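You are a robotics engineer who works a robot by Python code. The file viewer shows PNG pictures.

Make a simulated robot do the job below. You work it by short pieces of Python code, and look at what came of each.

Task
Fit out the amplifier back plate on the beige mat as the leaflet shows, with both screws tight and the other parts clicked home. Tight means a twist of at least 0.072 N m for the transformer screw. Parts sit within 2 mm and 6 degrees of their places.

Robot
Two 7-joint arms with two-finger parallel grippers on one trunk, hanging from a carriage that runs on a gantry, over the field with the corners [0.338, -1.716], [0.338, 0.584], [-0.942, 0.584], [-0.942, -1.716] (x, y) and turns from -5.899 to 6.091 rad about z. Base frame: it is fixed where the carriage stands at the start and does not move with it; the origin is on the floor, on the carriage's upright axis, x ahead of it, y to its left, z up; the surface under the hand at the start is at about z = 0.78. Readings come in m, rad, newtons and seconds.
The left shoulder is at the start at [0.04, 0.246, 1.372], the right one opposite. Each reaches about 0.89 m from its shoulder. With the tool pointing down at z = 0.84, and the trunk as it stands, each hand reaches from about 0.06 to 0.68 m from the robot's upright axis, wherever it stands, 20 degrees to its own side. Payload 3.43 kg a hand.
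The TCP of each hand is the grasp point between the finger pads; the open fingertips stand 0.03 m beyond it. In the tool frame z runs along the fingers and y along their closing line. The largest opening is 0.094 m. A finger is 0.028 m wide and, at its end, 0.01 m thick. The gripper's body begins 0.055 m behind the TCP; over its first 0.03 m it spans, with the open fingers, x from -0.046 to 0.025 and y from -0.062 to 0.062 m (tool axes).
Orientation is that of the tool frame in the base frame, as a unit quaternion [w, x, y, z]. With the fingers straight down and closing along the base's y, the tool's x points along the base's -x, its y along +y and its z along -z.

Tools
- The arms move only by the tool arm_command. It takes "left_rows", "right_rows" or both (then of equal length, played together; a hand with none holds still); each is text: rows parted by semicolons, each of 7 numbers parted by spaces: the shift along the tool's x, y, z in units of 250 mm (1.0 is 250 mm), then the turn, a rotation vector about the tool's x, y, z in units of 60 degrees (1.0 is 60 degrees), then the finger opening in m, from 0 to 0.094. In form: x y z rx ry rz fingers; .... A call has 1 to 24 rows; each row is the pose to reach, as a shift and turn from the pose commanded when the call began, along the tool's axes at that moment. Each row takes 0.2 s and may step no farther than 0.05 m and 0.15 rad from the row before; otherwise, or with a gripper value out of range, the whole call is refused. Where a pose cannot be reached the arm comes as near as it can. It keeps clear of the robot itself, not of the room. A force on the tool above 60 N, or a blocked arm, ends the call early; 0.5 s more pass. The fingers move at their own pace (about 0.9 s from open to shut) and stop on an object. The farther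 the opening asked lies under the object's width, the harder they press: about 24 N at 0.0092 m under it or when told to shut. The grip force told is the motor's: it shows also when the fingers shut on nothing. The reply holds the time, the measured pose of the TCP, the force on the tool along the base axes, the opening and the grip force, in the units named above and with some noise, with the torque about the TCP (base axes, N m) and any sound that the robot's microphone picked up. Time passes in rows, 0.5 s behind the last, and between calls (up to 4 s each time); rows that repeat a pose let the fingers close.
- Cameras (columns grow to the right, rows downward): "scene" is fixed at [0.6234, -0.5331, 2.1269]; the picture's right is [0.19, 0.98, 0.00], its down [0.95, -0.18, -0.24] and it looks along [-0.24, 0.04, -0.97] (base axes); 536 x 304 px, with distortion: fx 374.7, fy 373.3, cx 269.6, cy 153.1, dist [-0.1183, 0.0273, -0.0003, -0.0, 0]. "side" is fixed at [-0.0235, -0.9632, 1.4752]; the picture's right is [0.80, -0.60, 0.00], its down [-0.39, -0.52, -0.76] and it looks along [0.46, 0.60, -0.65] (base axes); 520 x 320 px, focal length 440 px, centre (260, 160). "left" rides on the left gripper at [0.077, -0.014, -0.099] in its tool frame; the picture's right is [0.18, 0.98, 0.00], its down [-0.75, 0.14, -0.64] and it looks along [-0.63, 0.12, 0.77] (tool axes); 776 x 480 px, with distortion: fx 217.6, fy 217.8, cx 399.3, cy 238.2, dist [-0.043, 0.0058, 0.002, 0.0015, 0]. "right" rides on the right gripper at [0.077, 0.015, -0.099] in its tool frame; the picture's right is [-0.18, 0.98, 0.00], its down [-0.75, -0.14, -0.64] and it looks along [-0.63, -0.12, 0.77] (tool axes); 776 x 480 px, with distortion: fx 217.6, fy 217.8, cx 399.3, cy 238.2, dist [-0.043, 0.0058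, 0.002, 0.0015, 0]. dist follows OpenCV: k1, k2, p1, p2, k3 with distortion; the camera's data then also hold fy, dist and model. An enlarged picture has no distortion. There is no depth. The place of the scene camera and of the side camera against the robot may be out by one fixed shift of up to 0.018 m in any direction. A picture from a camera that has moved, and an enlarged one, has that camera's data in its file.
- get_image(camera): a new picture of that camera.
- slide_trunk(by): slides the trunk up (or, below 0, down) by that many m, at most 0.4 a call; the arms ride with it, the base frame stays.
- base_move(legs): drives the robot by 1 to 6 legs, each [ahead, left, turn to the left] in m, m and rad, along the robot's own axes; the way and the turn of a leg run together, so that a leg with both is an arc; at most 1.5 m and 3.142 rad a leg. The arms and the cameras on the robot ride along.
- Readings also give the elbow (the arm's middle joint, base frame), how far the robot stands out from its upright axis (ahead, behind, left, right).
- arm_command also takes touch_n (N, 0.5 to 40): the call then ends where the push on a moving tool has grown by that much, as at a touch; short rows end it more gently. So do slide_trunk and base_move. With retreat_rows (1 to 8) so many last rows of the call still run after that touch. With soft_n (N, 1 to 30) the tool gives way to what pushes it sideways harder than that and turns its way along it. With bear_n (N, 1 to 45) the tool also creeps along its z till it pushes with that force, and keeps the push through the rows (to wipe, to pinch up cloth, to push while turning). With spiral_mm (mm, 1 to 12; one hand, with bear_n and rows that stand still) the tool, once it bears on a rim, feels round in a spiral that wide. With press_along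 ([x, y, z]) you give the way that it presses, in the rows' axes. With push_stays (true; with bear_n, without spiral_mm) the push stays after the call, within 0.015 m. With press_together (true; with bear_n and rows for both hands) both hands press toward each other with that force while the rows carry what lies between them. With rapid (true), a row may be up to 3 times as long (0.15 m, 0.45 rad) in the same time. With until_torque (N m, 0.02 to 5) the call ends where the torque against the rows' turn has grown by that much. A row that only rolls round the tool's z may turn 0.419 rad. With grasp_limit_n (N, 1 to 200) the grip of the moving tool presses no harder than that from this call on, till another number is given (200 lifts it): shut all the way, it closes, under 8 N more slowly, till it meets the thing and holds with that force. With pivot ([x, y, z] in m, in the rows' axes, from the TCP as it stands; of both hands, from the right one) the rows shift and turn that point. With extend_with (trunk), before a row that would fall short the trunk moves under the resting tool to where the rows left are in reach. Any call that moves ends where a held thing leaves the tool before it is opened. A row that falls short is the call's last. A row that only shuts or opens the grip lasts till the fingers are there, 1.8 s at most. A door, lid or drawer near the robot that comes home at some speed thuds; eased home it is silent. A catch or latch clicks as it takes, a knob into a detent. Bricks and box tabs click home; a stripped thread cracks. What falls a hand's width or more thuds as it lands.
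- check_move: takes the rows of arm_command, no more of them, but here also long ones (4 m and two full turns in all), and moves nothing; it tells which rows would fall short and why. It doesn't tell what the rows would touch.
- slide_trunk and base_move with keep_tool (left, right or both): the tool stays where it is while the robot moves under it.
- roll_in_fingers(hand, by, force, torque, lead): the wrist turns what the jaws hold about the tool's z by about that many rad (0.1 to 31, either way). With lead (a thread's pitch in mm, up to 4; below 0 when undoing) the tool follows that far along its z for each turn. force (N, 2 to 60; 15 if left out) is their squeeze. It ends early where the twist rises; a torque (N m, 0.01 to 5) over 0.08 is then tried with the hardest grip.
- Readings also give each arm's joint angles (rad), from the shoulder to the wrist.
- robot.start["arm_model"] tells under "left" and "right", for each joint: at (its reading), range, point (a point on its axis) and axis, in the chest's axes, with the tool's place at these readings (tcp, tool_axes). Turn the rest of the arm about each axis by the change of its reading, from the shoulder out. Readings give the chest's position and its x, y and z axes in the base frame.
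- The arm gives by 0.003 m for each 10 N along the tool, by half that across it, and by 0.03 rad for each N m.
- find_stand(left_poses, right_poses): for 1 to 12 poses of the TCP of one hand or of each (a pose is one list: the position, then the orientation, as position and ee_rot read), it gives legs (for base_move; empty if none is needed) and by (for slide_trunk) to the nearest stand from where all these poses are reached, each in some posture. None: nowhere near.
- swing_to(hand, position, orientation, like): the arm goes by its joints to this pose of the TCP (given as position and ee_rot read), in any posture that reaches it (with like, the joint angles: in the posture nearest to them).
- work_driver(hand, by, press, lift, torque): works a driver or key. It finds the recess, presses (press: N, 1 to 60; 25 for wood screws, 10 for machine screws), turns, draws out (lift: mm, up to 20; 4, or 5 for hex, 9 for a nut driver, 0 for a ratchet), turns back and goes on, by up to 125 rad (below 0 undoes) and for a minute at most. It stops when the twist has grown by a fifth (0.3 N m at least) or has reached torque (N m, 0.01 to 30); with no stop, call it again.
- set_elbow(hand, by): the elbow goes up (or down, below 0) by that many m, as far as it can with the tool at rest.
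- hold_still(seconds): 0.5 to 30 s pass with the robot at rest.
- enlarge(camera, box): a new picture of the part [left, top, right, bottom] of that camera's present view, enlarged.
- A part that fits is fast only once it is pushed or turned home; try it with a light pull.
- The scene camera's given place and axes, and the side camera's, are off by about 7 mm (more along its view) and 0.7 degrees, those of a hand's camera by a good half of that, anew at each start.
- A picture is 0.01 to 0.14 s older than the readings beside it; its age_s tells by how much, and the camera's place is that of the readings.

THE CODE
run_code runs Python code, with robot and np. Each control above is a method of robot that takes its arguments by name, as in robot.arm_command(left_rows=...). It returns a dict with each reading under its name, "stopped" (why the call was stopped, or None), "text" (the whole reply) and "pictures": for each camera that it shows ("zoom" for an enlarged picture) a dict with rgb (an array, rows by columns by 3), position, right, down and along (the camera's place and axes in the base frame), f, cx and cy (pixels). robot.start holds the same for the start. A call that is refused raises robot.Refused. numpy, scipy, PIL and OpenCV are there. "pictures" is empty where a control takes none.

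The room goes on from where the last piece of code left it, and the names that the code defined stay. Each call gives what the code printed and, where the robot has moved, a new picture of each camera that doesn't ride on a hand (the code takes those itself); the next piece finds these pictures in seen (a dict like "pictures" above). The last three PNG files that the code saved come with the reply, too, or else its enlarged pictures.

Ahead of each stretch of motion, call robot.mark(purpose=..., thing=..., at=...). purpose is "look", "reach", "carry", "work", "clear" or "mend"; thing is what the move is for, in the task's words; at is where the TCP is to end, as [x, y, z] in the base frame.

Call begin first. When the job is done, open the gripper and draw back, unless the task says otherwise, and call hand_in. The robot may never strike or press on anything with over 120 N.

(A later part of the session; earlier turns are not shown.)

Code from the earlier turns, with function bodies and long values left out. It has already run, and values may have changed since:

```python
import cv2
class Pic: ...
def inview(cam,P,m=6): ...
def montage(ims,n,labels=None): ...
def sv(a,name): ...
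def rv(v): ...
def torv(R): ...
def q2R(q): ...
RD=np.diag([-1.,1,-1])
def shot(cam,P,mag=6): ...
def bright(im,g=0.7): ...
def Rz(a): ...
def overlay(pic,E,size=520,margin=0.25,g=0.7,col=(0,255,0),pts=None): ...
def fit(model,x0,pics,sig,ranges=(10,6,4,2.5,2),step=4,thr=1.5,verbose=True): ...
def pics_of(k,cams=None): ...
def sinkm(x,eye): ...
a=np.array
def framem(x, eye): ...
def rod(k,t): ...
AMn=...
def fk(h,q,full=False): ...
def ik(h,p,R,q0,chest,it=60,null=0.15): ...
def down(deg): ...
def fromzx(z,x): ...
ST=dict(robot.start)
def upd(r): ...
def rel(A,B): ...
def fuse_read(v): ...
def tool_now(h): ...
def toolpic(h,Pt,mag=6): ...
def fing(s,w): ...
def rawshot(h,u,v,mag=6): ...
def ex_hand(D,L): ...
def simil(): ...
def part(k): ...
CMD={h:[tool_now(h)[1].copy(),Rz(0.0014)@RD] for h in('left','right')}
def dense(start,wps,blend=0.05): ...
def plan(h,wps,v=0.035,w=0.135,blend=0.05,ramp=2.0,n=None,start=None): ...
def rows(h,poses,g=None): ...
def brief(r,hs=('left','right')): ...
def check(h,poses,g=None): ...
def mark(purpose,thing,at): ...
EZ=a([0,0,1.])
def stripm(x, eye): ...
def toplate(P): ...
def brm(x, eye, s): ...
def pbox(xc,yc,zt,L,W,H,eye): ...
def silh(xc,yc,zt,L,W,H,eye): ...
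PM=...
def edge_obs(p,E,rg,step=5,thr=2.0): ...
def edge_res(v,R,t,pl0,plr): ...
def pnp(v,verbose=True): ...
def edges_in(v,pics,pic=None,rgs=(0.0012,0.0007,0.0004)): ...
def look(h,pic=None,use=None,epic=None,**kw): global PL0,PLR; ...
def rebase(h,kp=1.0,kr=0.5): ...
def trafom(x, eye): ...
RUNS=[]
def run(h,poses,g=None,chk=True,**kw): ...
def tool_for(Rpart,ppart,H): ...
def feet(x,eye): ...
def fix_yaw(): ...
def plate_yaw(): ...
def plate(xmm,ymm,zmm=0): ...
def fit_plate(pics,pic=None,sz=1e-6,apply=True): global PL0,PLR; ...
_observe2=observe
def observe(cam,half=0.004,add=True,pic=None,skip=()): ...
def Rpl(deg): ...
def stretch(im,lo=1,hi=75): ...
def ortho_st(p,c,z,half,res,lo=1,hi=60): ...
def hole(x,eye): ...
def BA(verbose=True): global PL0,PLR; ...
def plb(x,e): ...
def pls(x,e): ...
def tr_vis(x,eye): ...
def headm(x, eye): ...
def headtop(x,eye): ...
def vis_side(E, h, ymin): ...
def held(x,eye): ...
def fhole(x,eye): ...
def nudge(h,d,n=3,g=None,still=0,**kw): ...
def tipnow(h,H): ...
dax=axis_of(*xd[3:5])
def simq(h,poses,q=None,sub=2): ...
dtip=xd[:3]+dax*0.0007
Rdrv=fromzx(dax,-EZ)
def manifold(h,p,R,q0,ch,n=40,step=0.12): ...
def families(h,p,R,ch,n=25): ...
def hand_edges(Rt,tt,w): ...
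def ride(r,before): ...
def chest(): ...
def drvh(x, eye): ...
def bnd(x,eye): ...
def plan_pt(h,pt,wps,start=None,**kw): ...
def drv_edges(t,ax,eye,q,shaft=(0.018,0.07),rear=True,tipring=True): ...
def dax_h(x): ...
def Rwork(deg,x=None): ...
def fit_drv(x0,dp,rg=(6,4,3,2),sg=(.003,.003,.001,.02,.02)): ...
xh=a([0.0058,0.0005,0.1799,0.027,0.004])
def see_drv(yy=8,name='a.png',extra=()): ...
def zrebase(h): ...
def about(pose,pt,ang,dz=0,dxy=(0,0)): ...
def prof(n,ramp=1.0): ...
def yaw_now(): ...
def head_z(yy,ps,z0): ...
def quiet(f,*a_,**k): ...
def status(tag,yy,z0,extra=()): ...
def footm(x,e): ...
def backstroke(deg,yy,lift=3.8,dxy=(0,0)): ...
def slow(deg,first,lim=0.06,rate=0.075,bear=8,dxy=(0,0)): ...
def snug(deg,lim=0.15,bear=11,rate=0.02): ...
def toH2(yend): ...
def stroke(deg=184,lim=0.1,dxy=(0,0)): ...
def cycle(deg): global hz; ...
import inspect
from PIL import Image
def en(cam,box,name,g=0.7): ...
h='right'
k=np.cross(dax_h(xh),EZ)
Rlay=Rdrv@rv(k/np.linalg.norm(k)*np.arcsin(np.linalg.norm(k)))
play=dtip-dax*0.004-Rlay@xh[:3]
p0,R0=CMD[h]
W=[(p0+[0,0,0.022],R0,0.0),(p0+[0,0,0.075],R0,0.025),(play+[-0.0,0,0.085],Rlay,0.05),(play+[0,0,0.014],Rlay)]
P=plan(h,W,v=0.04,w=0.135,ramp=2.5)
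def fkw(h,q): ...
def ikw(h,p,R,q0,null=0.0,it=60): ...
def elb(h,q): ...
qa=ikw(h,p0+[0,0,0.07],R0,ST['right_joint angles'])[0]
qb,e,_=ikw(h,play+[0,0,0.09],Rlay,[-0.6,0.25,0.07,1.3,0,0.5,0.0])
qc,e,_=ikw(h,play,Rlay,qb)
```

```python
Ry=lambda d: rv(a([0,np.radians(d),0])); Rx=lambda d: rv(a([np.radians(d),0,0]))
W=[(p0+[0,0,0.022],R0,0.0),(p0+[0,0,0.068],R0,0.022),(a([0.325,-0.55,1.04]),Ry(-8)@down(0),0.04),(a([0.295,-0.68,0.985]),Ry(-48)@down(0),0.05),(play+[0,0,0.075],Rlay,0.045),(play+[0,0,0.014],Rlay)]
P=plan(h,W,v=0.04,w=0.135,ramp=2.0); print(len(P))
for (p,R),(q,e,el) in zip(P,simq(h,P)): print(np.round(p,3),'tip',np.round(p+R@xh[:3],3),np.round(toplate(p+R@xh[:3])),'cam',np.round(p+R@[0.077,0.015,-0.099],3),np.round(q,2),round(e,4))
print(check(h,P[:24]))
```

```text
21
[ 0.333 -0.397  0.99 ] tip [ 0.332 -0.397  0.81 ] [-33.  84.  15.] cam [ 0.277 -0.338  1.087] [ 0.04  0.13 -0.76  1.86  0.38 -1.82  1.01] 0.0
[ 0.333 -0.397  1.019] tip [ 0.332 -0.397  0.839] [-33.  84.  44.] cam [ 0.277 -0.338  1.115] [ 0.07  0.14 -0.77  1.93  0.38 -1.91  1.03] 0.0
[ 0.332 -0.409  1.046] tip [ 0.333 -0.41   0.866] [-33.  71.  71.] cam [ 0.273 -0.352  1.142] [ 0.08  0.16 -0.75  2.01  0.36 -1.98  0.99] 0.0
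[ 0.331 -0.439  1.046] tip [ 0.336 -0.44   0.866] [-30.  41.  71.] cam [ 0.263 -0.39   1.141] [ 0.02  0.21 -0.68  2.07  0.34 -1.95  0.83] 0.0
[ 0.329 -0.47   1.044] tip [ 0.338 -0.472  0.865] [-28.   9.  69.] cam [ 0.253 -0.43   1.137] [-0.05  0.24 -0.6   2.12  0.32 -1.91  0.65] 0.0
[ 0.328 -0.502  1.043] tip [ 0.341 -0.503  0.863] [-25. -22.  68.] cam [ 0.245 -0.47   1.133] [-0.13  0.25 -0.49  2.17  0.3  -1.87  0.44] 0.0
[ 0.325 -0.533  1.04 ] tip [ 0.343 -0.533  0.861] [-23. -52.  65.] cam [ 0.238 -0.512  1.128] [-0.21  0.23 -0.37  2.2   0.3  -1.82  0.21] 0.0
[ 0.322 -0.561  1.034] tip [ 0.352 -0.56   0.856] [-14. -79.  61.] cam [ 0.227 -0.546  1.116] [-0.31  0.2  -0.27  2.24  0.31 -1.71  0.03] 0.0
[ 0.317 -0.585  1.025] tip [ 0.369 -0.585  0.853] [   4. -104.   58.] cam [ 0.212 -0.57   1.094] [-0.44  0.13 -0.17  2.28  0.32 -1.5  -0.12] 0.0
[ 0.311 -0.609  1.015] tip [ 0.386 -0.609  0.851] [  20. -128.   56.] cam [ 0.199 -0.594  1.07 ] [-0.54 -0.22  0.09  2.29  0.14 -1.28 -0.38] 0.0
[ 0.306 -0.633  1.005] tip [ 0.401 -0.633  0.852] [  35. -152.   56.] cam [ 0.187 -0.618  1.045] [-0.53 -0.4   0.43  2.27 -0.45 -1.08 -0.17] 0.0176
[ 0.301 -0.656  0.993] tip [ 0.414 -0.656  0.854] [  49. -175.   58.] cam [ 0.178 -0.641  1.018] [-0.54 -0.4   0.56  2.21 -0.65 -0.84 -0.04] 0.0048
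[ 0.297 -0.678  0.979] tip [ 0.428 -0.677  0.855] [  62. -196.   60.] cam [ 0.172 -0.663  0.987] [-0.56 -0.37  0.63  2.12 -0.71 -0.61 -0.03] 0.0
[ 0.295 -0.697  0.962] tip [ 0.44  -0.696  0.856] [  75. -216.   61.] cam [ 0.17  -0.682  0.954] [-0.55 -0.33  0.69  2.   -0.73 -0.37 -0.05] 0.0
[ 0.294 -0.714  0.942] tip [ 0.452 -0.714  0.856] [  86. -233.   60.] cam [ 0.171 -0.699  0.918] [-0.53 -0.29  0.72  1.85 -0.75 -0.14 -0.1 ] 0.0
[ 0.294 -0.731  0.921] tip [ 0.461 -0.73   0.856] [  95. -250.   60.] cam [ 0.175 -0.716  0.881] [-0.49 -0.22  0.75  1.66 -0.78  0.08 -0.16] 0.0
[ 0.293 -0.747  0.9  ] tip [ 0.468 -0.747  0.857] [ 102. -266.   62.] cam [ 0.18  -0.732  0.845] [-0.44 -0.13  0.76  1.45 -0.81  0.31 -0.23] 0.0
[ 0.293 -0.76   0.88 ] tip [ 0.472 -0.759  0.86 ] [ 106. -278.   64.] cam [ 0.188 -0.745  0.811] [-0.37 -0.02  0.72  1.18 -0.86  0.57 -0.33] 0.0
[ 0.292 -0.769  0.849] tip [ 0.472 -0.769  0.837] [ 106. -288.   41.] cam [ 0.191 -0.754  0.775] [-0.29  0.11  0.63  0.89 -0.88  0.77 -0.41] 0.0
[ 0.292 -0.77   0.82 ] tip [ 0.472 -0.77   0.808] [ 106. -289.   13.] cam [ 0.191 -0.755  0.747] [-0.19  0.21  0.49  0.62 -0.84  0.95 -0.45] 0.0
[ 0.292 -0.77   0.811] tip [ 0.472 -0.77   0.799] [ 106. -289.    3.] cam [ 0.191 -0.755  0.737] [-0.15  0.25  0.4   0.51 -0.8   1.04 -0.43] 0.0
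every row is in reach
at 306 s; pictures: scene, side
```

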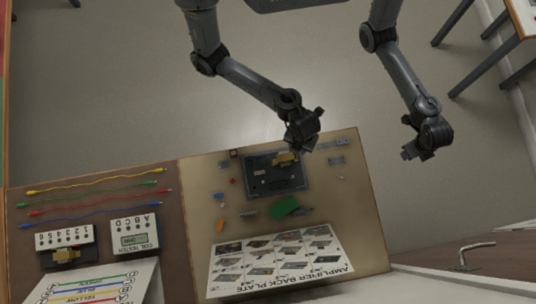

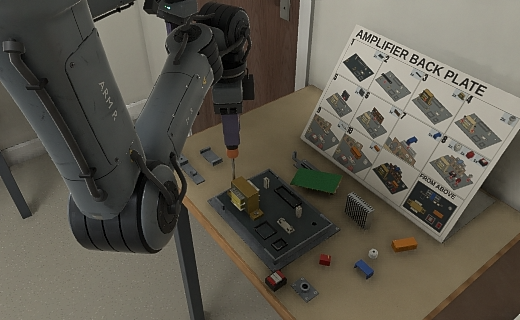

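```python
def jlen(h,P):
    S=simq(h,P); Q=a([ST[h+'_joint angles']]+[s[0] for s in S]); return np.linalg.norm(np.diff(Q,axis=0),axis=1).sum()+100*max(s[1] for s in S)
best=[]
for y1 in(-15,-8,0):
  for y2 in(-30,-22,-15,-8):
    W=[(p0+[0,0,0.022],R0,0.0),(p0+[0,0,0.070],R0,0.020),(a([0.325,-0.55,1.045]),Rz(np.radians(y1))@Ry(-8)@RD,0.04),(a([0.295,-0.68,0.99]),Rz(np.radians(y2))@Ry(-48)@RD,0.05),(play+[0,0,0.075],Rlay,0.045),(play+[0,0,0.014],Rlay)]
    P=plan(h,W,v=0.04,w=0.135,ramp=2.5); best.append((jlen(h,P),y1,y2,P))
best.sort(key=lambda x:x[0]); print([b[:3] for b in best[:4]]); P=best[0][3]
for (p,R),(q,e,el) in zip(P,simq(h,P)): print(np.round(p,3),'tip',np.round(p+R@xh[:3],3),np.round(toplate(p+R@xh[:3])),np.round(q,2),round(e,4))
print(len(P),check(h,P[:24]))
```

```text
[(np.float64(5.016757451093083), -15, -15), (np.float64(5.017121096554483), -8, -15), (np.float64(5.0709020106384886), -15, -8), (np.float64(5.179364212782615), 0, -15)]
[ 0.333 -0.397  0.988] tip [ 0.332 -0.397  0.808] [-33.  84.  13.] [ 0.04  0.13 -0.76  1.86  0.38 -1.82  1.01] 0.0
[ 0.333 -0.397  1.011] tip [ 0.332 -0.397  0.831] [-33.  84.  36.] [ 0.07  0.14 -0.77  1.91  0.38 -1.88  1.02] 0.0
[ 0.333 -0.402  1.046] tip [ 0.332 -0.403  0.866] [-34.  78.  71.] [ 0.1   0.15 -0.77  1.99  0.37 -1.98  1.03] 0.0
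[ 0.331 -0.439  1.049] tip [ 0.335 -0.442  0.869] [-30.  39.  74.] [ 0.04  0.22 -0.7   2.07  0.35 -1.97  0.9 ] 0.0
[ 0.329 -0.477  1.048] tip [ 0.338 -0.481  0.868] [-28.  -0.  73.] [-0.04  0.26 -0.61  2.14  0.35 -1.93  0.74] 0.0
[ 0.327 -0.516  1.046] tip [ 0.341 -0.52   0.867] [-25. -39.  72.] [-0.12  0.29 -0.5   2.19  0.35 -1.88  0.56] 0.0
[ 0.323 -0.552  1.041] tip [ 0.344 -0.557  0.862] [-22. -76.  67.] [-0.22  0.3  -0.39  2.23  0.36 -1.81  0.37] 0.0
[ 0.319 -0.576  1.034] tip [ 0.362 -0.588  0.859] [  -4. -107.   64.] [-0.32  0.37 -0.37  2.27  0.38 -1.63  0.38] 0.0
[ 0.313 -0.601  1.024] tip [ 0.378 -0.617  0.856] [  12. -136.   61.] [-0.43  0.45 -0.35  2.29  0.4  -1.42  0.41] 0.0
[ 0.308 -0.624  1.013] tip [ 0.392 -0.647  0.856] [  27. -166.   61.] [-0.52  0.54 -0.35  2.29  0.45 -1.2   0.44] 0.0
[ 0.302 -0.648  1.003] tip [ 0.406 -0.675  0.858] [  40. -194.   63.] [-0.61  0.62 -0.35  2.26  0.53 -0.98  0.46] 0.0
[ 0.298 -0.67   0.99 ] tip [ 0.419 -0.702  0.86 ] [  53. -221.   64.] [-0.67  0.64 -0.35  2.19  0.6  -0.75  0.47] 0.0
[ 0.296 -0.689  0.974] tip [ 0.432 -0.72   0.86 ] [  66. -239.   65.] [-0.72  0.67 -0.35  2.1   0.6  -0.52  0.53] 0.0
[ 0.294 -0.706  0.955] tip [ 0.444 -0.732  0.859] [  78. -251.   64.] [-0.72  0.68 -0.35  1.97  0.61 -0.28  0.58] 0.0
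[ 0.294 -0.722  0.935] tip [ 0.455 -0.742  0.858] [  89. -262.   63.] [-0.69  0.66 -0.37  1.81  0.63 -0.05  0.63] 0.0
[ 0.293 -0.737  0.915] tip [ 0.464 -0.752  0.858] [  98. -271.   63.] [-0.64  0.62 -0.38  1.63  0.65  0.19  0.68] 0.0
[ 0.293 -0.752  0.894] tip [ 0.469 -0.76   0.859] [ 103. -279.   63.] [-0.56  0.56 -0.38  1.41  0.68  0.43  0.73] 0.0
[ 0.293 -0.762  0.875] tip [ 0.472 -0.763  0.861] [ 106. -282.   65.] [-0.45  0.47 -0.37  1.15  0.71  0.7   0.79] 0.0
[ 0.292 -0.77   0.841] tip [ 0.472 -0.77   0.829] [ 106. -289.   34.] [-0.34  0.38 -0.33  0.9   0.69  0.86  0.82] 0.0
[ 0.292 -0.77   0.818] tip [ 0.472 -0.77   0.806] [ 106. -289.   11.] [-0.24  0.31 -0.29  0.7   0.66  0.98  0.82] 0.0
[ 0.292 -0.77   0.811] tip [ 0.472 -0.77   0.799] [ 106. -289.    3.] [-0.2   0.29 -0.27  0.62  0.64  1.03  0.81] 0.0
21 every row is in reach
at 306 s; pictures: scene, side
```

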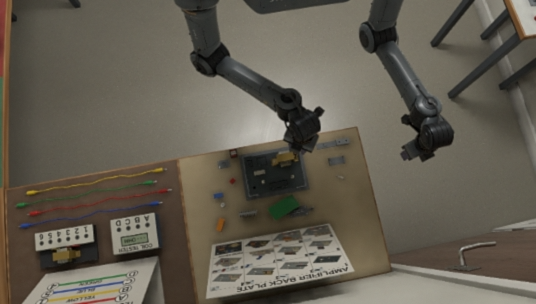

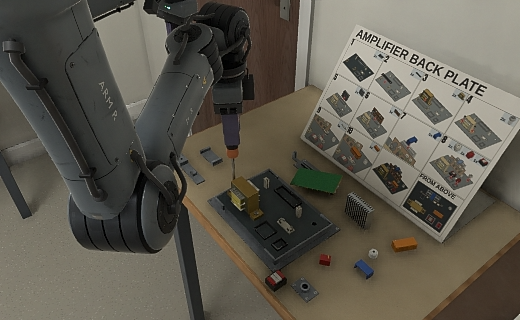

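```python
P1=[(p0+[0,0,z],R0) for z in(0.008,0.03,0.055,0.068)]
W=[(a([0.325,-0.55,1.047]),Rz(np.radians(-12))@Ry(-8)@RD,0.04),(a([0.295,-0.68,0.99]),Rz(np.radians(-13))@Ry(-48)@RD,0.05),(play+[0,0,0.075],Rlay,0.045),(play+[0,0,0.016],Rlay)]
P=P1+plan(h,W,v=0.04,w=0.135,ramp=2.0,start=(p0+[0,0,0.071],R0)); print(len(P))
mark('carry','screwdriver back to its place',play)
r=run(h,P)
pr,Rr_=a(r['right_position']),q2R(r['right_ee_rot']); print(pr-CMD[h][0],torv(Rr_@CMD[h][1].T),'tip',pr+Rr_@xh[:3])
en('side',[300,200,480,320],'a.png')
```

```text
22
stopped: None | time: 310.4 | right_position: [0.2913, -0.7717, 0.8146] | right_ee_rot: [0.693, 0.002, 0.721, -0.003] | right_wrist_force: [0.4, 0.1, -1.5] | right_wrist_torque: [0.02, 0.06, 0.02] | right_grip_width: 0.0329 | right_grip_force: 24.2 | right_joint angles: [-0.278, 0.297, -0.15, 0.757, 0.417, 1.005, 0.611] | right_elbow: [-0.0396, -0.6928, 1.1401] | right joints allow a turn about the tool's z of: [3.665, -4.189] | chest position: [-0.0201, -0.3496, 1.4637]
[-0.0012 -0.0018  0.0019] [-0.0013  0.0043 -0.0066] tip [ 0.4708 -0.7725  0.8017]
at 310 s; pictures: scene, side, a.png
```

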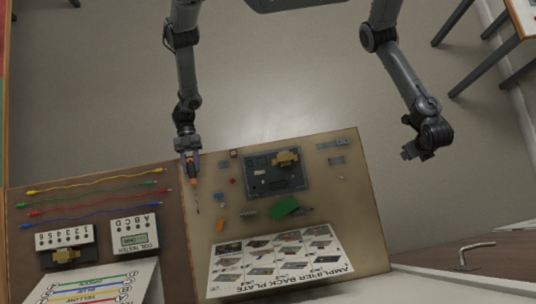

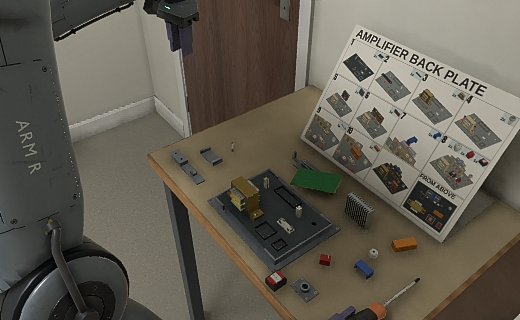

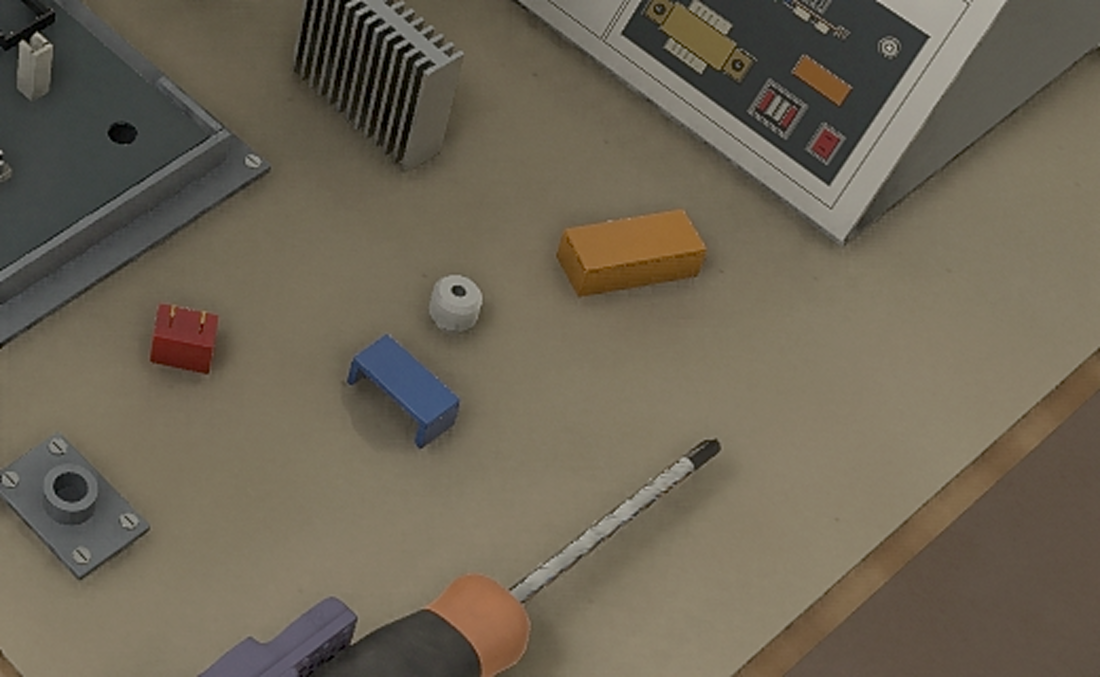

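```python
P=plan(h,[(play+[0.001,0.001,-0.0022],Rlay)],n=6,ramp=1.5)
r=run(h,P,touch_n=3)
pr,Rr_=a(r['right_position']),q2R(r['right_ee_rot']); print(pr-CMD[h][0],torv(Rr_@CMD[h][1].T),'tip',pr+Rr_@xh[:3])
en('side',[300,230,440,320],'a.png')
```

```text
stopped: stopped in row 6 (right hand): the force on the tool changed by as much as was asked; the commanded pose now lies on the row's line, as far along as the tool got | time: 312.2 | right_position: [0.2907, -0.7692, 0.7981] | right_ee_rot: [0.692, 0.001, 0.722, -0.002] | right_wrist_force: [-0.1, 0.3, -1.4] | right_wrist_torque: [0.01, 0.04, 0.0] | right_grip_width: 0.0329 | right_grip_force: 24.0 | right_joint angles: [-0.19, 0.264, -0.131, 0.588, 0.382, 1.096, 0.583] | right_elbow: [-0.0131, -0.6781, 1.1343] | right joints allow a turn about the tool's z of: [3.316, -3.84] | chest position: [-0.02, -0.3497, 1.4636] | stopped in row 6 (right hand): the force on the tool changed by as much as was asked; the commanded pose now lies on the row's line, as far along as the tool got
[-0.0028 -0.0003  0.0036] [-0.0013  0.0071 -0.0038] tip [ 0.4702 -0.7695  0.7847]
at 312 s; pictures: scene, side, a.png
```

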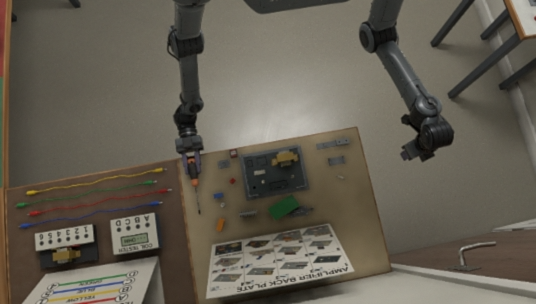

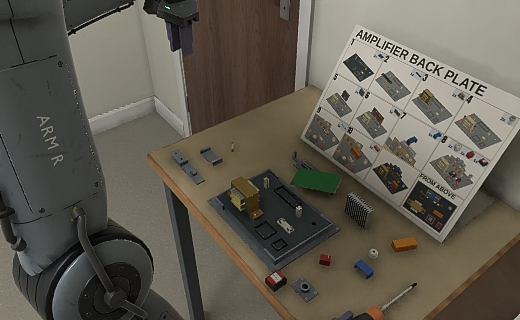

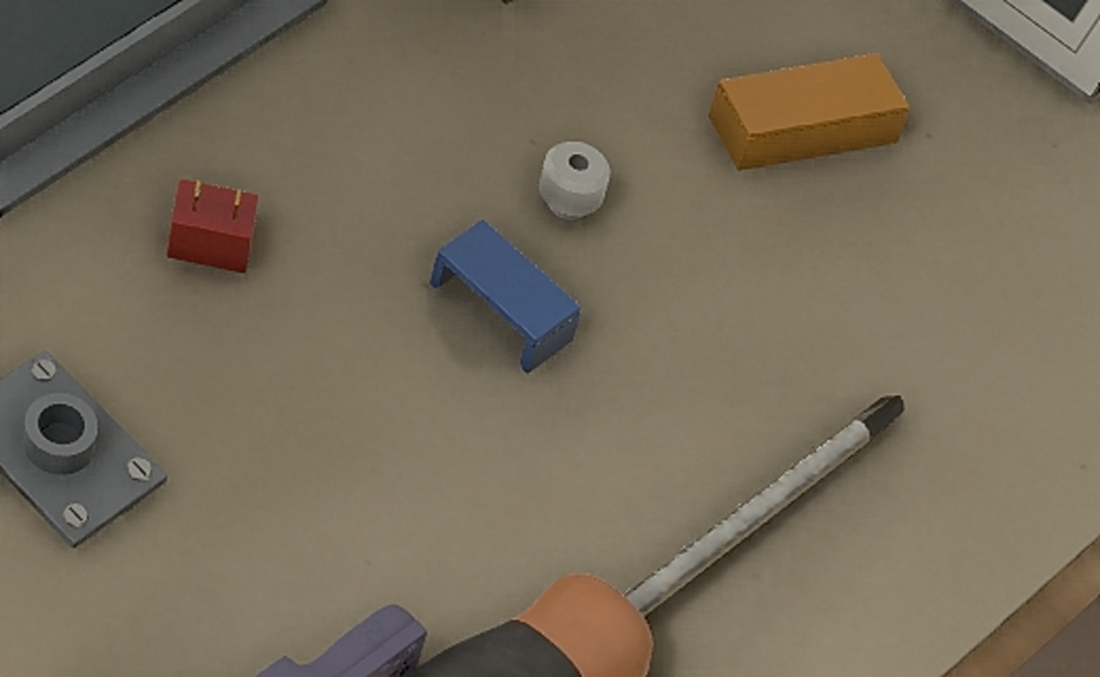

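```python
quiet(observe,'scene'); quiet(observe,'side')
xk=part('sink'); print(xk)
S1={}
for k_ in ['sink','clip','sw','term','cover','pcb','grom','fuse']:
    for c in('scene','side'): S1[k_,c]=shot(c,part(k_)[:3],6)
ps=[S1['sink','scene'],S1['sink','side']]+pics_of('sink')
xk=fit(sinkm,xk,ps,[.002,.002,.002,.05,.001,.001,.001],(5,3,2,1.5)); 
sv(montage([overlay(p,sinkm(xk,p.t),400) for p in ps],3),'a.png')
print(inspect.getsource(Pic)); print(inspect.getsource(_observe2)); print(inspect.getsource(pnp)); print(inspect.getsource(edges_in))
```

```text
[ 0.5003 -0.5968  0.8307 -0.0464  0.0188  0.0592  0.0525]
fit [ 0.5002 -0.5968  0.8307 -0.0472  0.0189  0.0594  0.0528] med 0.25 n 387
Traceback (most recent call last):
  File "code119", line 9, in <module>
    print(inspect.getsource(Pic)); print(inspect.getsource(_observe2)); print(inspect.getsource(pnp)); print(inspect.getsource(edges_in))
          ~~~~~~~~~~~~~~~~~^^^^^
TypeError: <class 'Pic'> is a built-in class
at 312 s; pictures: a.png
```

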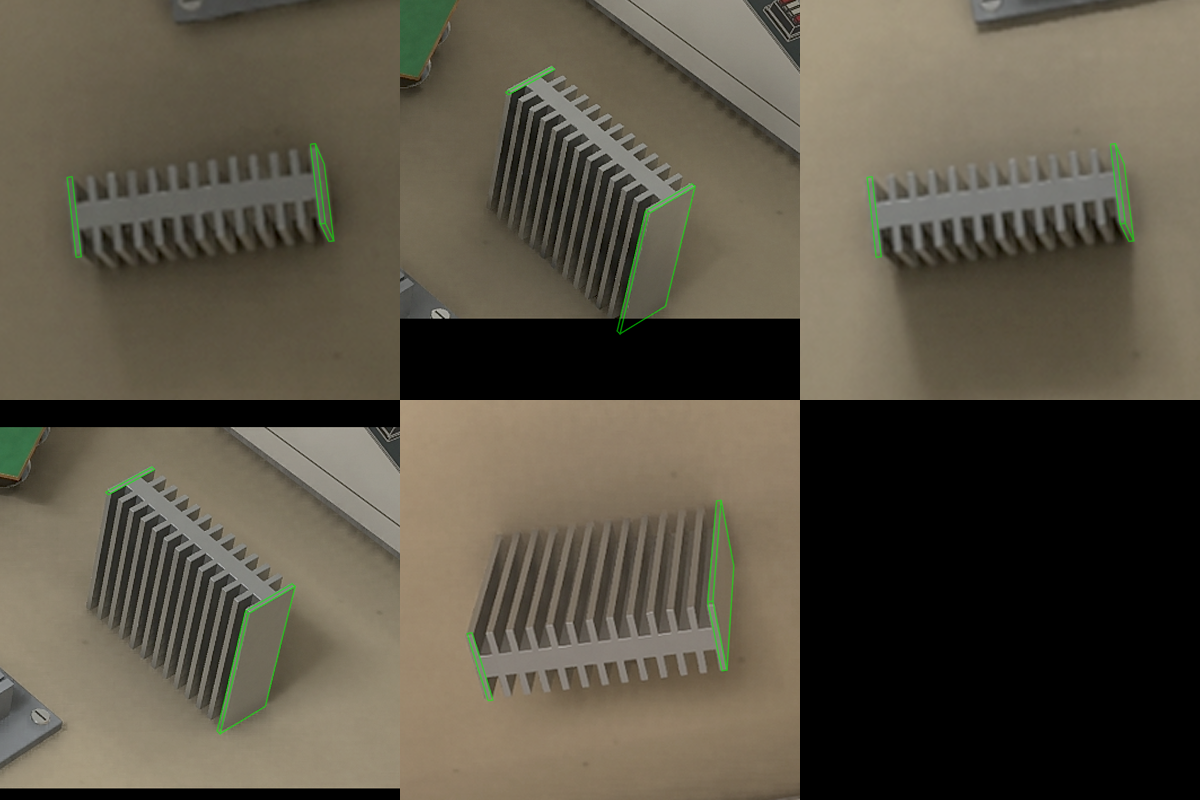

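```python
CMD[h][0]=CMD[h][0]+[-0.0002,-0.0002,0.0026]
Rs_=down(np.degrees(xk[3])); psink=a([xk[0],xk[1],0.8398])
p0,R0=CMD[h]
W=[(p0+[-0.006,0,0.055],R0,0.03),(a([0.345,-0.685,0.925]),Rz(np.radians(-8))@Ry(-42)@RD,0.06),(psink+[0,0,0.075],Rs_,0.035),(psink+[0,0,0.036],Rs_)]
P=plan(h,W,v=0.04,w=0.135,ramp=2.5); print(len(P))
for (p,R),(q,e,el) in zip(P,simq(h,P)): print(np.round(p,3),'cam',np.round(p+R@[0.077,0.015,-0.099],3),np.round(q,2),round(e,4))
t=check(h,P); print(t); assert 'short' not in t
mark('clear','screwdriver',p0+[-0.006,0,0.055])
r=run(h,[(p0,R0)],0.058)
mark('reach','heat sink',psink)
r=run(h,P,list(np.interp(np.arange(len(P)),[3,9],[0.058,0.08])))
v=look(h,use=('hsock','post1','post2','gh','fh'))
```

```text
17
[ 0.292 -0.769  0.805] cam [ 0.191 -0.754  0.731] [-0.21  0.27 -0.14  0.63  0.39  1.08  0.59] 0.0
[ 0.29  -0.769  0.827] cam [ 0.188 -0.754  0.754] [-0.32  0.32 -0.17  0.85  0.44  0.96  0.63] 0.0
[ 0.293 -0.762  0.855] cam [ 0.188 -0.746  0.786] [-0.45  0.38 -0.21  1.11  0.47  0.76  0.63] 0.0
[ 0.3   -0.751  0.867] cam [ 0.187 -0.732  0.812] [-0.53  0.45 -0.24  1.33  0.45  0.5   0.61] 0.0
[ 0.309 -0.738  0.879] cam [ 0.191 -0.716  0.839] [-0.58  0.5  -0.25  1.5   0.42  0.26  0.58] 0.0
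[ 0.318 -0.725  0.891] cam [ 0.196 -0.7    0.865] [-0.6   0.54 -0.25  1.65  0.37  0.02  0.57] 0.0
[ 0.328 -0.712  0.901] cam [ 0.204 -0.685  0.892] [-0.6   0.56 -0.24  1.76  0.32 -0.21  0.56] 0.0
[ 0.339 -0.699  0.909] cam [ 0.216 -0.67   0.916] [-0.56  0.57 -0.24  1.84  0.25 -0.43  0.58] 0.0
[ 0.351 -0.688  0.915] cam [ 0.231 -0.656  0.937] [-0.5   0.57 -0.23  1.89  0.15 -0.65  0.63] 0.0
[ 0.373 -0.67   0.921] cam [ 0.257 -0.64   0.958] [-0.39  0.55 -0.21  1.88 -0.06 -0.84  0.71] 0.0
[ 0.399 -0.654  0.921] cam [ 0.287 -0.627  0.974] [-0.25  0.47 -0.16  1.82 -0.33 -1.01  0.81] 0.0
[ 0.426 -0.639  0.92 ] cam [ 0.321 -0.614  0.986] [-0.1   0.34 -0.09  1.7  -0.59 -1.16  0.86] 0.0
[ 0.453 -0.624  0.918] cam [ 0.357 -0.601  0.997] [ 0.06  0.21 -0.01  1.54 -0.77 -1.3   0.87] 0.0
[ 0.479 -0.609  0.916] cam [ 0.394 -0.588  1.007] [ 0.22  0.12  0.04  1.35 -0.84 -1.43  0.84] 0.0
[ 0.497 -0.598  0.906] cam [ 0.421 -0.58   1.005] [ 0.34  0.1   0.03  1.15 -0.83 -1.46  0.81] 0.0
[ 0.5   -0.597  0.883] cam [ 0.424 -0.578  0.982] [ 0.37  0.13 -0.05  1.06 -0.76 -1.37  0.8 ] 0.0
[ 0.5   -0.597  0.876] cam [ 0.424 -0.578  0.975] [ 0.37  0.14 -0.07  1.03 -0.74 -1.34  0.79] 0.0
every row is in reach
stopped: None | time: 312.9 | right_position: [0.2918, -0.7702, 0.798] | right_ee_rot: [0.692, 0.001, 0.722, -0.002] | right_wrist_force: [1.0, 0.8, 0.3] | right_mean force: [-0.04, -0.49, -0.4] | right_wrist_torque: [-0.01, -0.01, 0.01] | right_grip_width: 0.0577 | right_grip_force: 0.2 | right_joint angles: [-0.188, 0.264, -0.129, 0.586, 0.38, 1.1, 0.585] | right_elbow: [-0.0131, -0.6781, 1.1343] | right joints allow a turn about the tool's z of: [3.316, -3.84] | chest position: [-0.0201, -0.3497, 1.4637]
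stopped: None | time: 316.7 | right_position: [0.4979, -0.5981, 0.8764] | right_ee_rot: [0.0, 0.022, 1.0, 0.001] | right_wrist_force: [-0.3, 0.6, 0.5] | right_wrist_torque: [0.0, 0.02, 0.0] | right_grip_width: 0.0806 | right_grip_force: 0.0 | right_joint angles: [0.346, 0.115, -0.037, 1.068, -0.667, -1.37, 0.696] | right_elbow: [0.1629, -0.6328, 1.1564] | right joints allow a turn about the tool's z of: [4.189, -5.585] | chest position: [-0.02, -0.3497, 1.4637]
right {'F3': [0.8, 0.31], 'F4': [0.29, 1.02], 'P1': [0.53, 0.32], 'P2': [0.41, 0.29]}
pnp d [ 0.58  1.13  2.13  0.4  -0.29 -0.13] sd [0.6  0.68 0.2  0.06 0.05 0.14] res {'F3': 2.5, 'F4': 1.8, 'P1': 0.4, 'P2': 0.7}
tool [ 0.4989 -0.5978  0.8758] plate [ 133.06 -117.04   80.45] rot vs down [ 0.0027  0.0007 -0.0461] | vs CMD [-1.31 -1.   -0.03] [2.7 0.7 1.1]
at 317 s; pictures: scene, side, 1528_zoom.png, 1529_zoom.png, 1530_zoom.png
```

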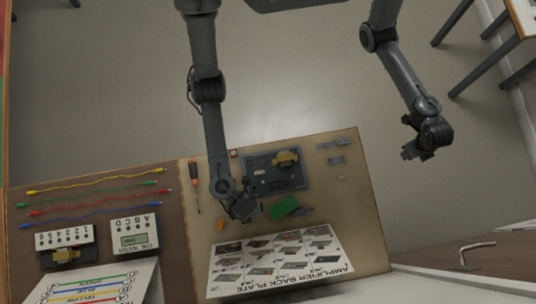

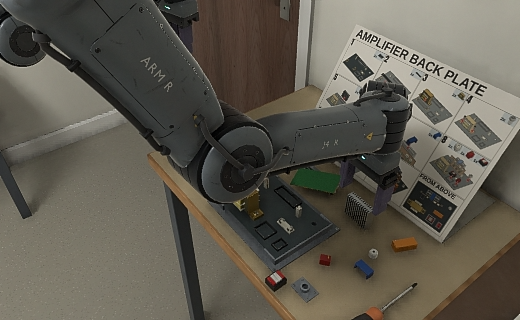

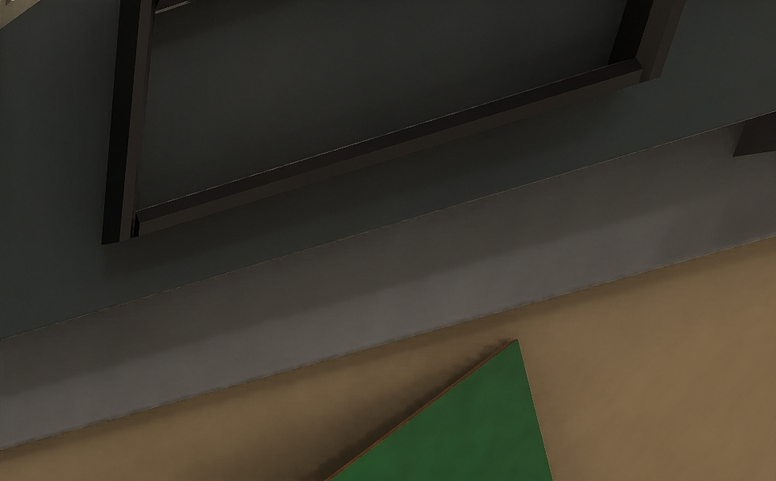

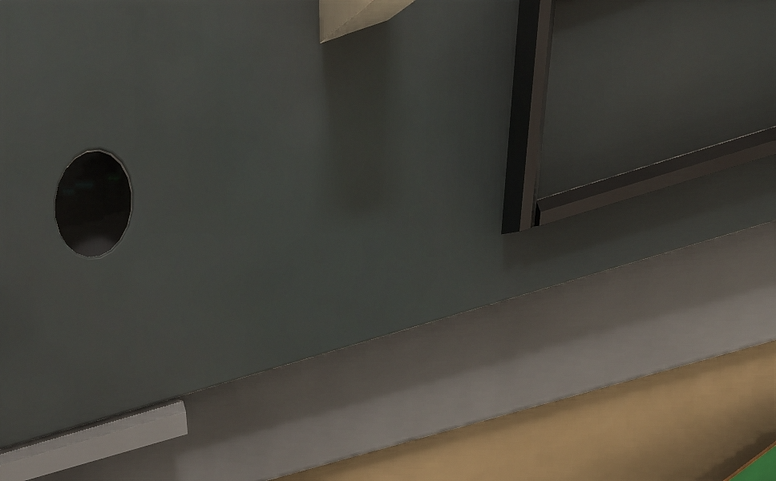

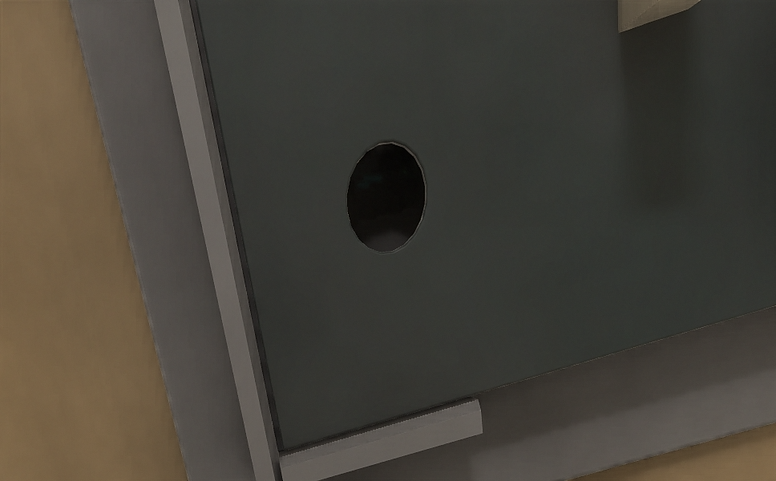

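```python
for k_ in ['sink','clip','cover','pcb','grom']:
    P_=part(k_)[:3]-([0,0,0.025] if k_=='sink' else 0)
    if inview(h,P_,-15): S1[k_,'right']=shot(h,P_,4 if k_ in('sink','pcb') else 6)
print([k for k in S1 if k[1]=='right'])
ps=[S1['sink',c] for c in('scene','side','right')]
xk2=fit(sinkm,xk,ps,[.002,.002,.002,.05,.001,.001,.001],(5,3,2,1.5)); 
sv(montage([overlay(p,sinkm(xk2,p.t),420) for p in ps],3),'a.png')
sv(bright(S1['pcb','right'].rgb,0.6),'b.png')
sv(bright(robot.get_image(camera='right')['pictures']['right']['rgb'],0.7),'c.png')
```

```text
[('sink', 'right'), ('clip', 'right'), ('cover', 'right'), ('pcb', 'right'), ('grom', 'right')]
fit [ 0.5003 -0.5972  0.8314 -0.0621  0.0185  0.0593  0.0528] med 0.22 n 219
at 317 s; pictures: a.png, b.png, c.png
```

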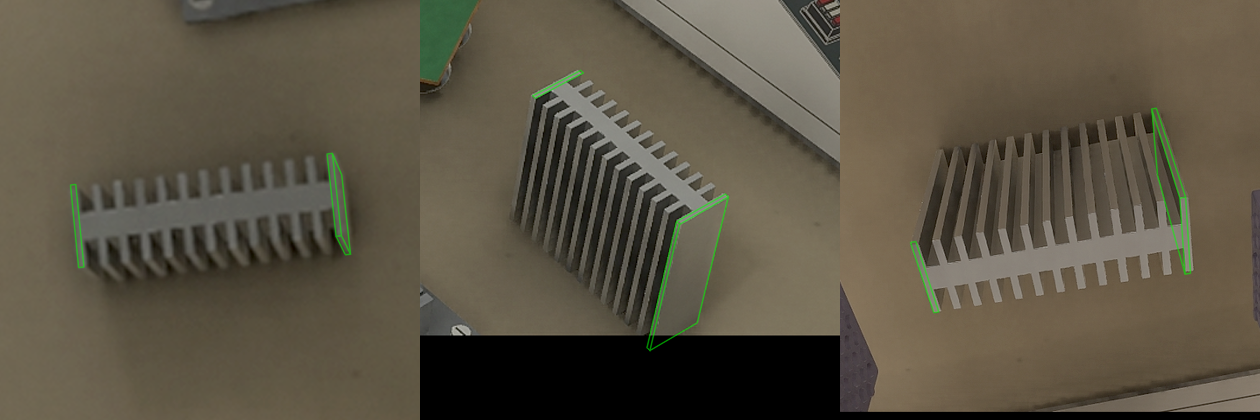

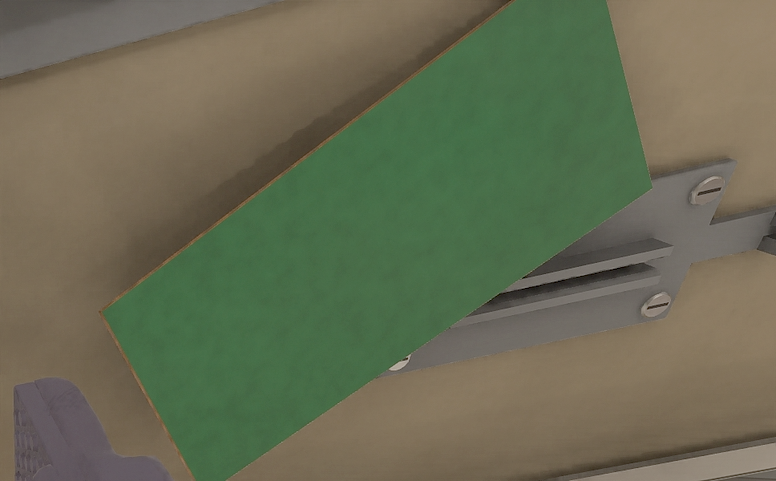

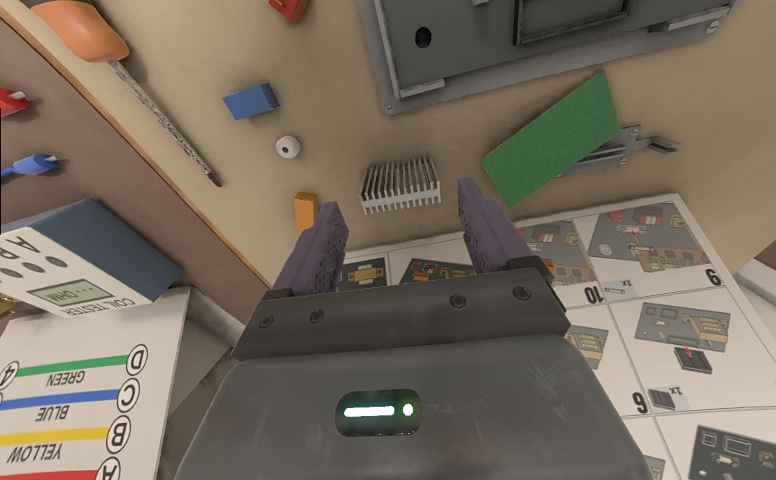

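```python
def sink2(x,eye,top=True,zr=(0,1)):  # bottom centre, rotvec, W,L,H,t,spine
    R=rv(x[3:6]); W,L,H,t,sp=x[6:11]; f=lambda *q: a(x[:3])+R@a(q); e=R.T@(eye-a(x[:3])); E=[]; sx=-1 if e[0]<0 else 1
    for i in range(13):
        y=(i-6)*(L-t)/12
        if abs(e[0])>0.12*e[2]:
            for s in(-1,1): E.append((f(sx*W/2,y+s*t/2,H*zr[0]),f(sx*W/2,y+s*t/2,H*zr[1])))
            if zr[0]==0: E.append((f(sx*W/2,y-t/3,0),f(sx*W/2,y+t/3,0)))
        if top:
            for s in(-1,1):
                E.append((f(s*W/2,y-t/3,H),f(s*W/2,y+t/3,H)))
                for s2 in(-1,1): E.append((f(s*W/2,y+s2*t/2,H),f(s*sp/2,y+s2*t/2,H)))
                if i<12: E.append((f(s*sp/2,y+t,H),f(s*sp/2,y+(L-t)/12-t,H)))
    return E
x=a([xk[0],xk[1],0.7795,0,0,-0.047,0.0188,0.0595,0.052,0.0014,0.0065])
xk3=fit(sink2,x,ps+pics_of('sink',['right']),[.002,.002,.001,1e-5,1e-5,.05,.001,.001,.001,.0004,.001],(3,2,1.5,1.5),step=3)
sv(montage([overlay(p,sink2(xk3,p.t),600,0.1) for p in ps[1:]],2),'a.png')
```

```text
fit [ 0.5003 -0.5969  0.7793 -0.      0.     -0.053   0.0179  0.06    0.052   0.0018  0.006 ] med 0.25 n 3793
at 317 s; pictures: a.png
```

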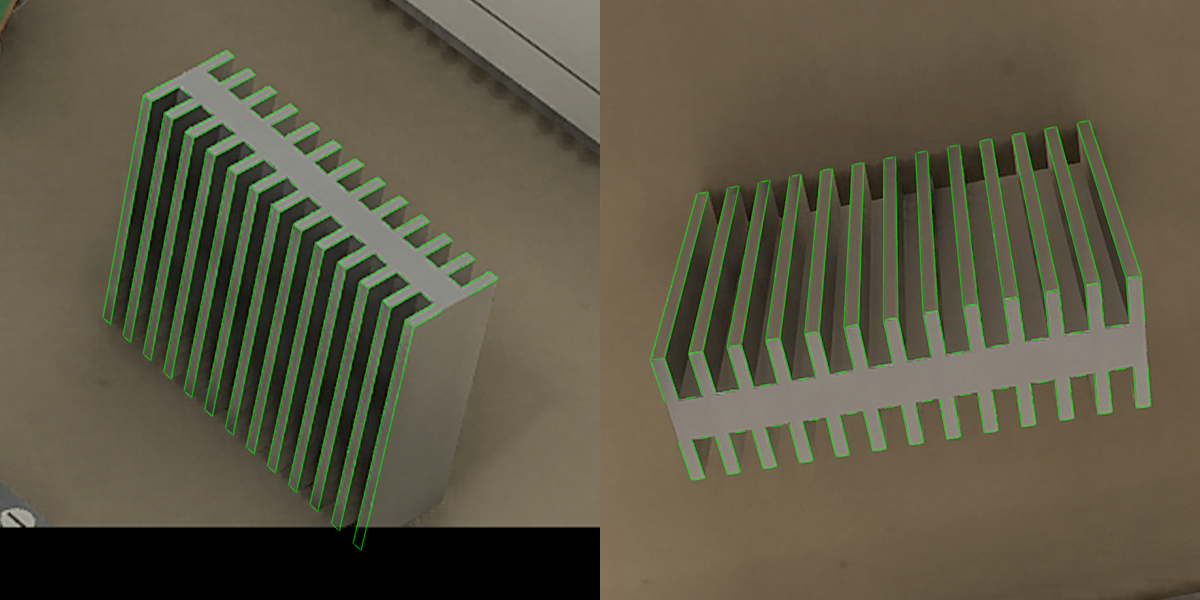

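```python
rebase(h,0.5,0.5)
Rs_=down(np.degrees(xk3[5])); psink=a([xk3[0],xk3[1],0.8398])
P=plan(h,[(psink,Rs_)],n=6,ramp=2); r=run(h,P,list(np.linspace(0.08,0.071,6)))
r=run(h,[P[-1]],0.0,grasp_limit_n=200)
v=look(h)
ps=[shot(h,xk3[:3]+[0,0,0.03],3),shot('side',xk3[:3]+[0,0,0.025],6)]
SD=[0.018,0.060,0.052,0.0018,0.006]
x=np.r_[xk3[:6],SD]; sg=[.001,.001,.0002,.01,.01,.02]+[1e-7]*5
x=fit(sink2,x,ps[:1],sg,(4,3,2,1.5),step=3)
Rt,tt=tool_now(h); Hs=(Rt.T@rv(x[3:6]),Rt.T@(x[:3]-tt)); print(Hs[1],torv(RD@Hs[0]))
sv(montage([overlay(p,sink2(x,p.t),600,0.1) for p in ps],2),'a.png')
```

```text
rebase [-1.31 -1.   -0.03] [2.7 0.7 1.1]
stopped: None | time: 318.2 | right_position: [0.5007, -0.5962, 0.8407] | right_ee_rot: [0.0, 0.027, 1.0, 0.001] | right_wrist_force: [0.0, -0.3, -0.5] | right_wrist_torque: [-0.01, 0.04, -0.02] | right_grip_width: 0.0725 | right_grip_force: 0.0 | right_joint angles: [0.393, 0.136, -0.127, 0.909, -0.569, -1.239, 0.663] | right_elbow: [0.1787, -0.6387, 1.1643] | right joints allow a turn about the tool's z of: [5.411, -5.585] | chest position: [-0.0201, -0.3497, 1.4637]
stopped: None | time: 319.4 | right_position: [0.5011, -0.5963, 0.8409] | right_ee_rot: [-0.001, 0.027, 1.0, 0.002] | right_wrist_force: [-1.1, 0.1, 3.2] | right_mean force: [-0.72, -0.2, 1.63] | right_wrist_torque: [-0.02, 0.06, 0.01] | right_grip_width: 0.0593 | right_grip_force: 23.5 | right_joint angles: [0.394, 0.134, -0.126, 0.906, -0.569, -1.239, 0.661] | right_elbow: [0.1787, -0.6387, 1.1643] | right joints allow a turn about the tool's z of: [5.411, -5.585] | chest position: [-0.0201, -0.3497, 1.4637]
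right {'F4': [-0.3, 0.12], 'P1': [-0.13, -0.24], 'P2': [-0.15, -0.3]}
pnp d [-0.27 -0.04  1.19  0.05 -0.25 -0.07] sd [0.84 0.86 0.33 0.07 0.08 0.18] res {'F4': 0.3, 'P1': 0.3, 'P2': 0.4}
tool [ 0.501  -0.5968  0.8405] plate [ 135.14 -116.01   45.17] rot vs down [ 0.0028  0.0018 -0.0536] | vs CMD [0.69 0.1  0.69] [ 2.9  1.7 -0.5]
fit [ 0.5003 -0.5968  0.7793 -0.0011  0.0015 -0.0539  0.018   0.06    0.052   0.0018  0.006 ] med 0.24 n 1369
[ 0.0006 -0.0002  0.0612] [-0.0039 -0.0004 -0.0003]
at 319 s; pictures: scene, side, a.png
```

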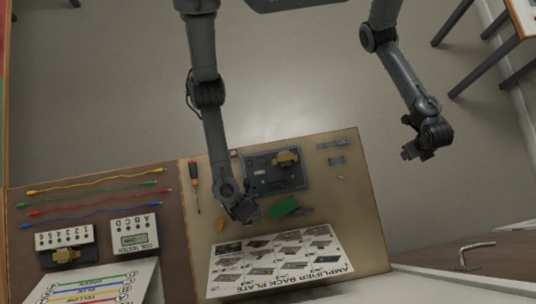

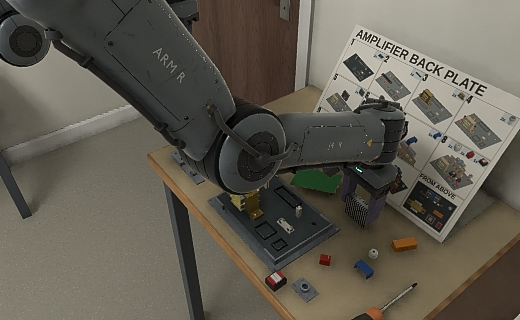

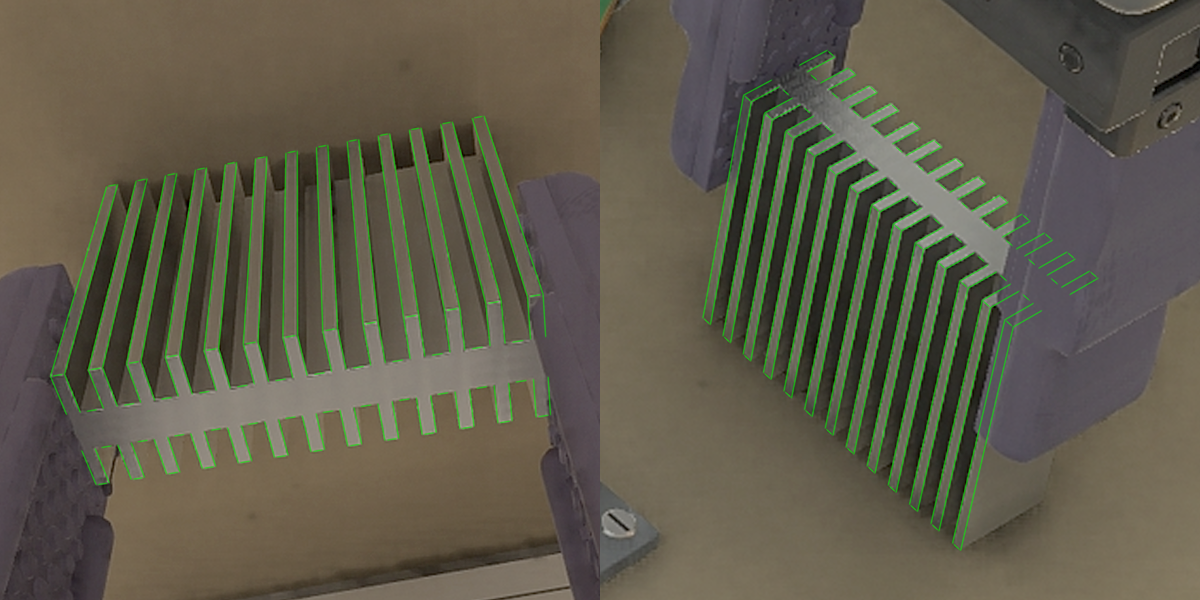

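```python
pt,Rt_=tool_for(Rpl(0),plate(50.5,8,13),Hs); pseat=tool_for(Rpl(0),plate(50.5,8,0),Hs)[0]
p0,R0=CMD[h]
P=plan(h,[(p0+[0,0,0.058],R0,0.03),(pt+[0,0,0.028],Rt_,0.025),(pt,Rt_)],v=0.03,ramp=3); print(len(P))
mark('carry','heat sink',pseat)
r=run(h,P)
USE=('post1','post2','gh','fh','ssock','tsock')
v=look(h,use=USE,epic='b.png')
def held_fit(h,H,model,dims,sg,ps,rg=(4,3,2,1.5),**kw):
    Rt,tt=tool_now(h); x=np.r_[tt+Rt@H[1],torv(Rt@H[0]),dims]; x=fit(model,x,ps,list(sg)+[1e-7]*(len(x)-len(sg)),rg,**kw)
    Hn=(Rt.T@rv(x[3:6]),Rt.T@(x[:3]-tt)); print('in hand',np.round(Hn[1]*1000,2),'d',np.round((Hn[1]-H[1])*1000,2),np.round(torv(Hn[0]@H[0].T)*1000,1),'| plate',np.round(toplate(x[:3]),2)); return x,Hn
Rt,tt=tool_now(h); c=tt+Rt@[0,0,0.035]
ps=[shot(h,c,3),shot('side',c,5)]
x,Hn=held_fit(h,Hs,sink2,SD,[.001,.001,.0004,.01,.01,.02],ps[:1],step=3)
sv(montage([overlay(p,sink2(x,p.t)+PM['hsock'][1](p.t),600,0.1) for p in ps],2),'a.png')
```

```text
11
stopped: None | time: 321.9 | right_position: [0.4156, -0.4726, 0.8711] | right_ee_rot: [0.0, 0.0, 1.0, 0.002] | right_wrist_force: [-0.2, 0.0, -1.1] | right_wrist_torque: [-0.01, -0.04, 0.02] | right_grip_width: 0.0593 | right_grip_force: 24.3 | right_joint angles: [0.134, 0.033, -0.269, 1.346, -0.599, -1.445, 0.855] | right_elbow: [0.0978, -0.5981, 1.1282] | right joints allow a turn about the tool's z of: [2.967, -5.934] | chest position: [-0.0201, -0.3496, 1.4637]
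right {'F1': [-1.62, 0.93], 'G1': [-1.65, 1.31], 'G2': [-1.66, 1.16], 'G3': [-1.73, 1.15], 'G4': [-1.73, 1.3]}
pnp d [-0.31  0.79 -1.03  1.05 -0.18  0.01] sd [0.44 0.54 0.18 0.05 0.04 0.08] res {'F1': 1.1, 'G1': 0.8, 'G2': 0.3, 'G3': 0.4, 'G4': 0.7}
tool [ 0.4156 -0.4725  0.8705] plate [49.88  8.37 75.2 ] rot vs down [0.0024 0.0015 0.0009] | vs CMD [-1.23  0.38  1.01] [-1.5  1.   0. ]
fit [ 0.415  -0.4726  0.8094 -0.0016 -0.0003  0.0004  0.018   0.06    0.052   0.0018  0.006 ] med 0.24 n 1380
in hand [ 0.53 -0.24 61.17] d [-0.05 -0.01 -0.02] [ 0.1 -1.4  0.2] | plate [49.26  8.28 14.04]
at 322 s; pictures: scene, side, b.png, a.png
```

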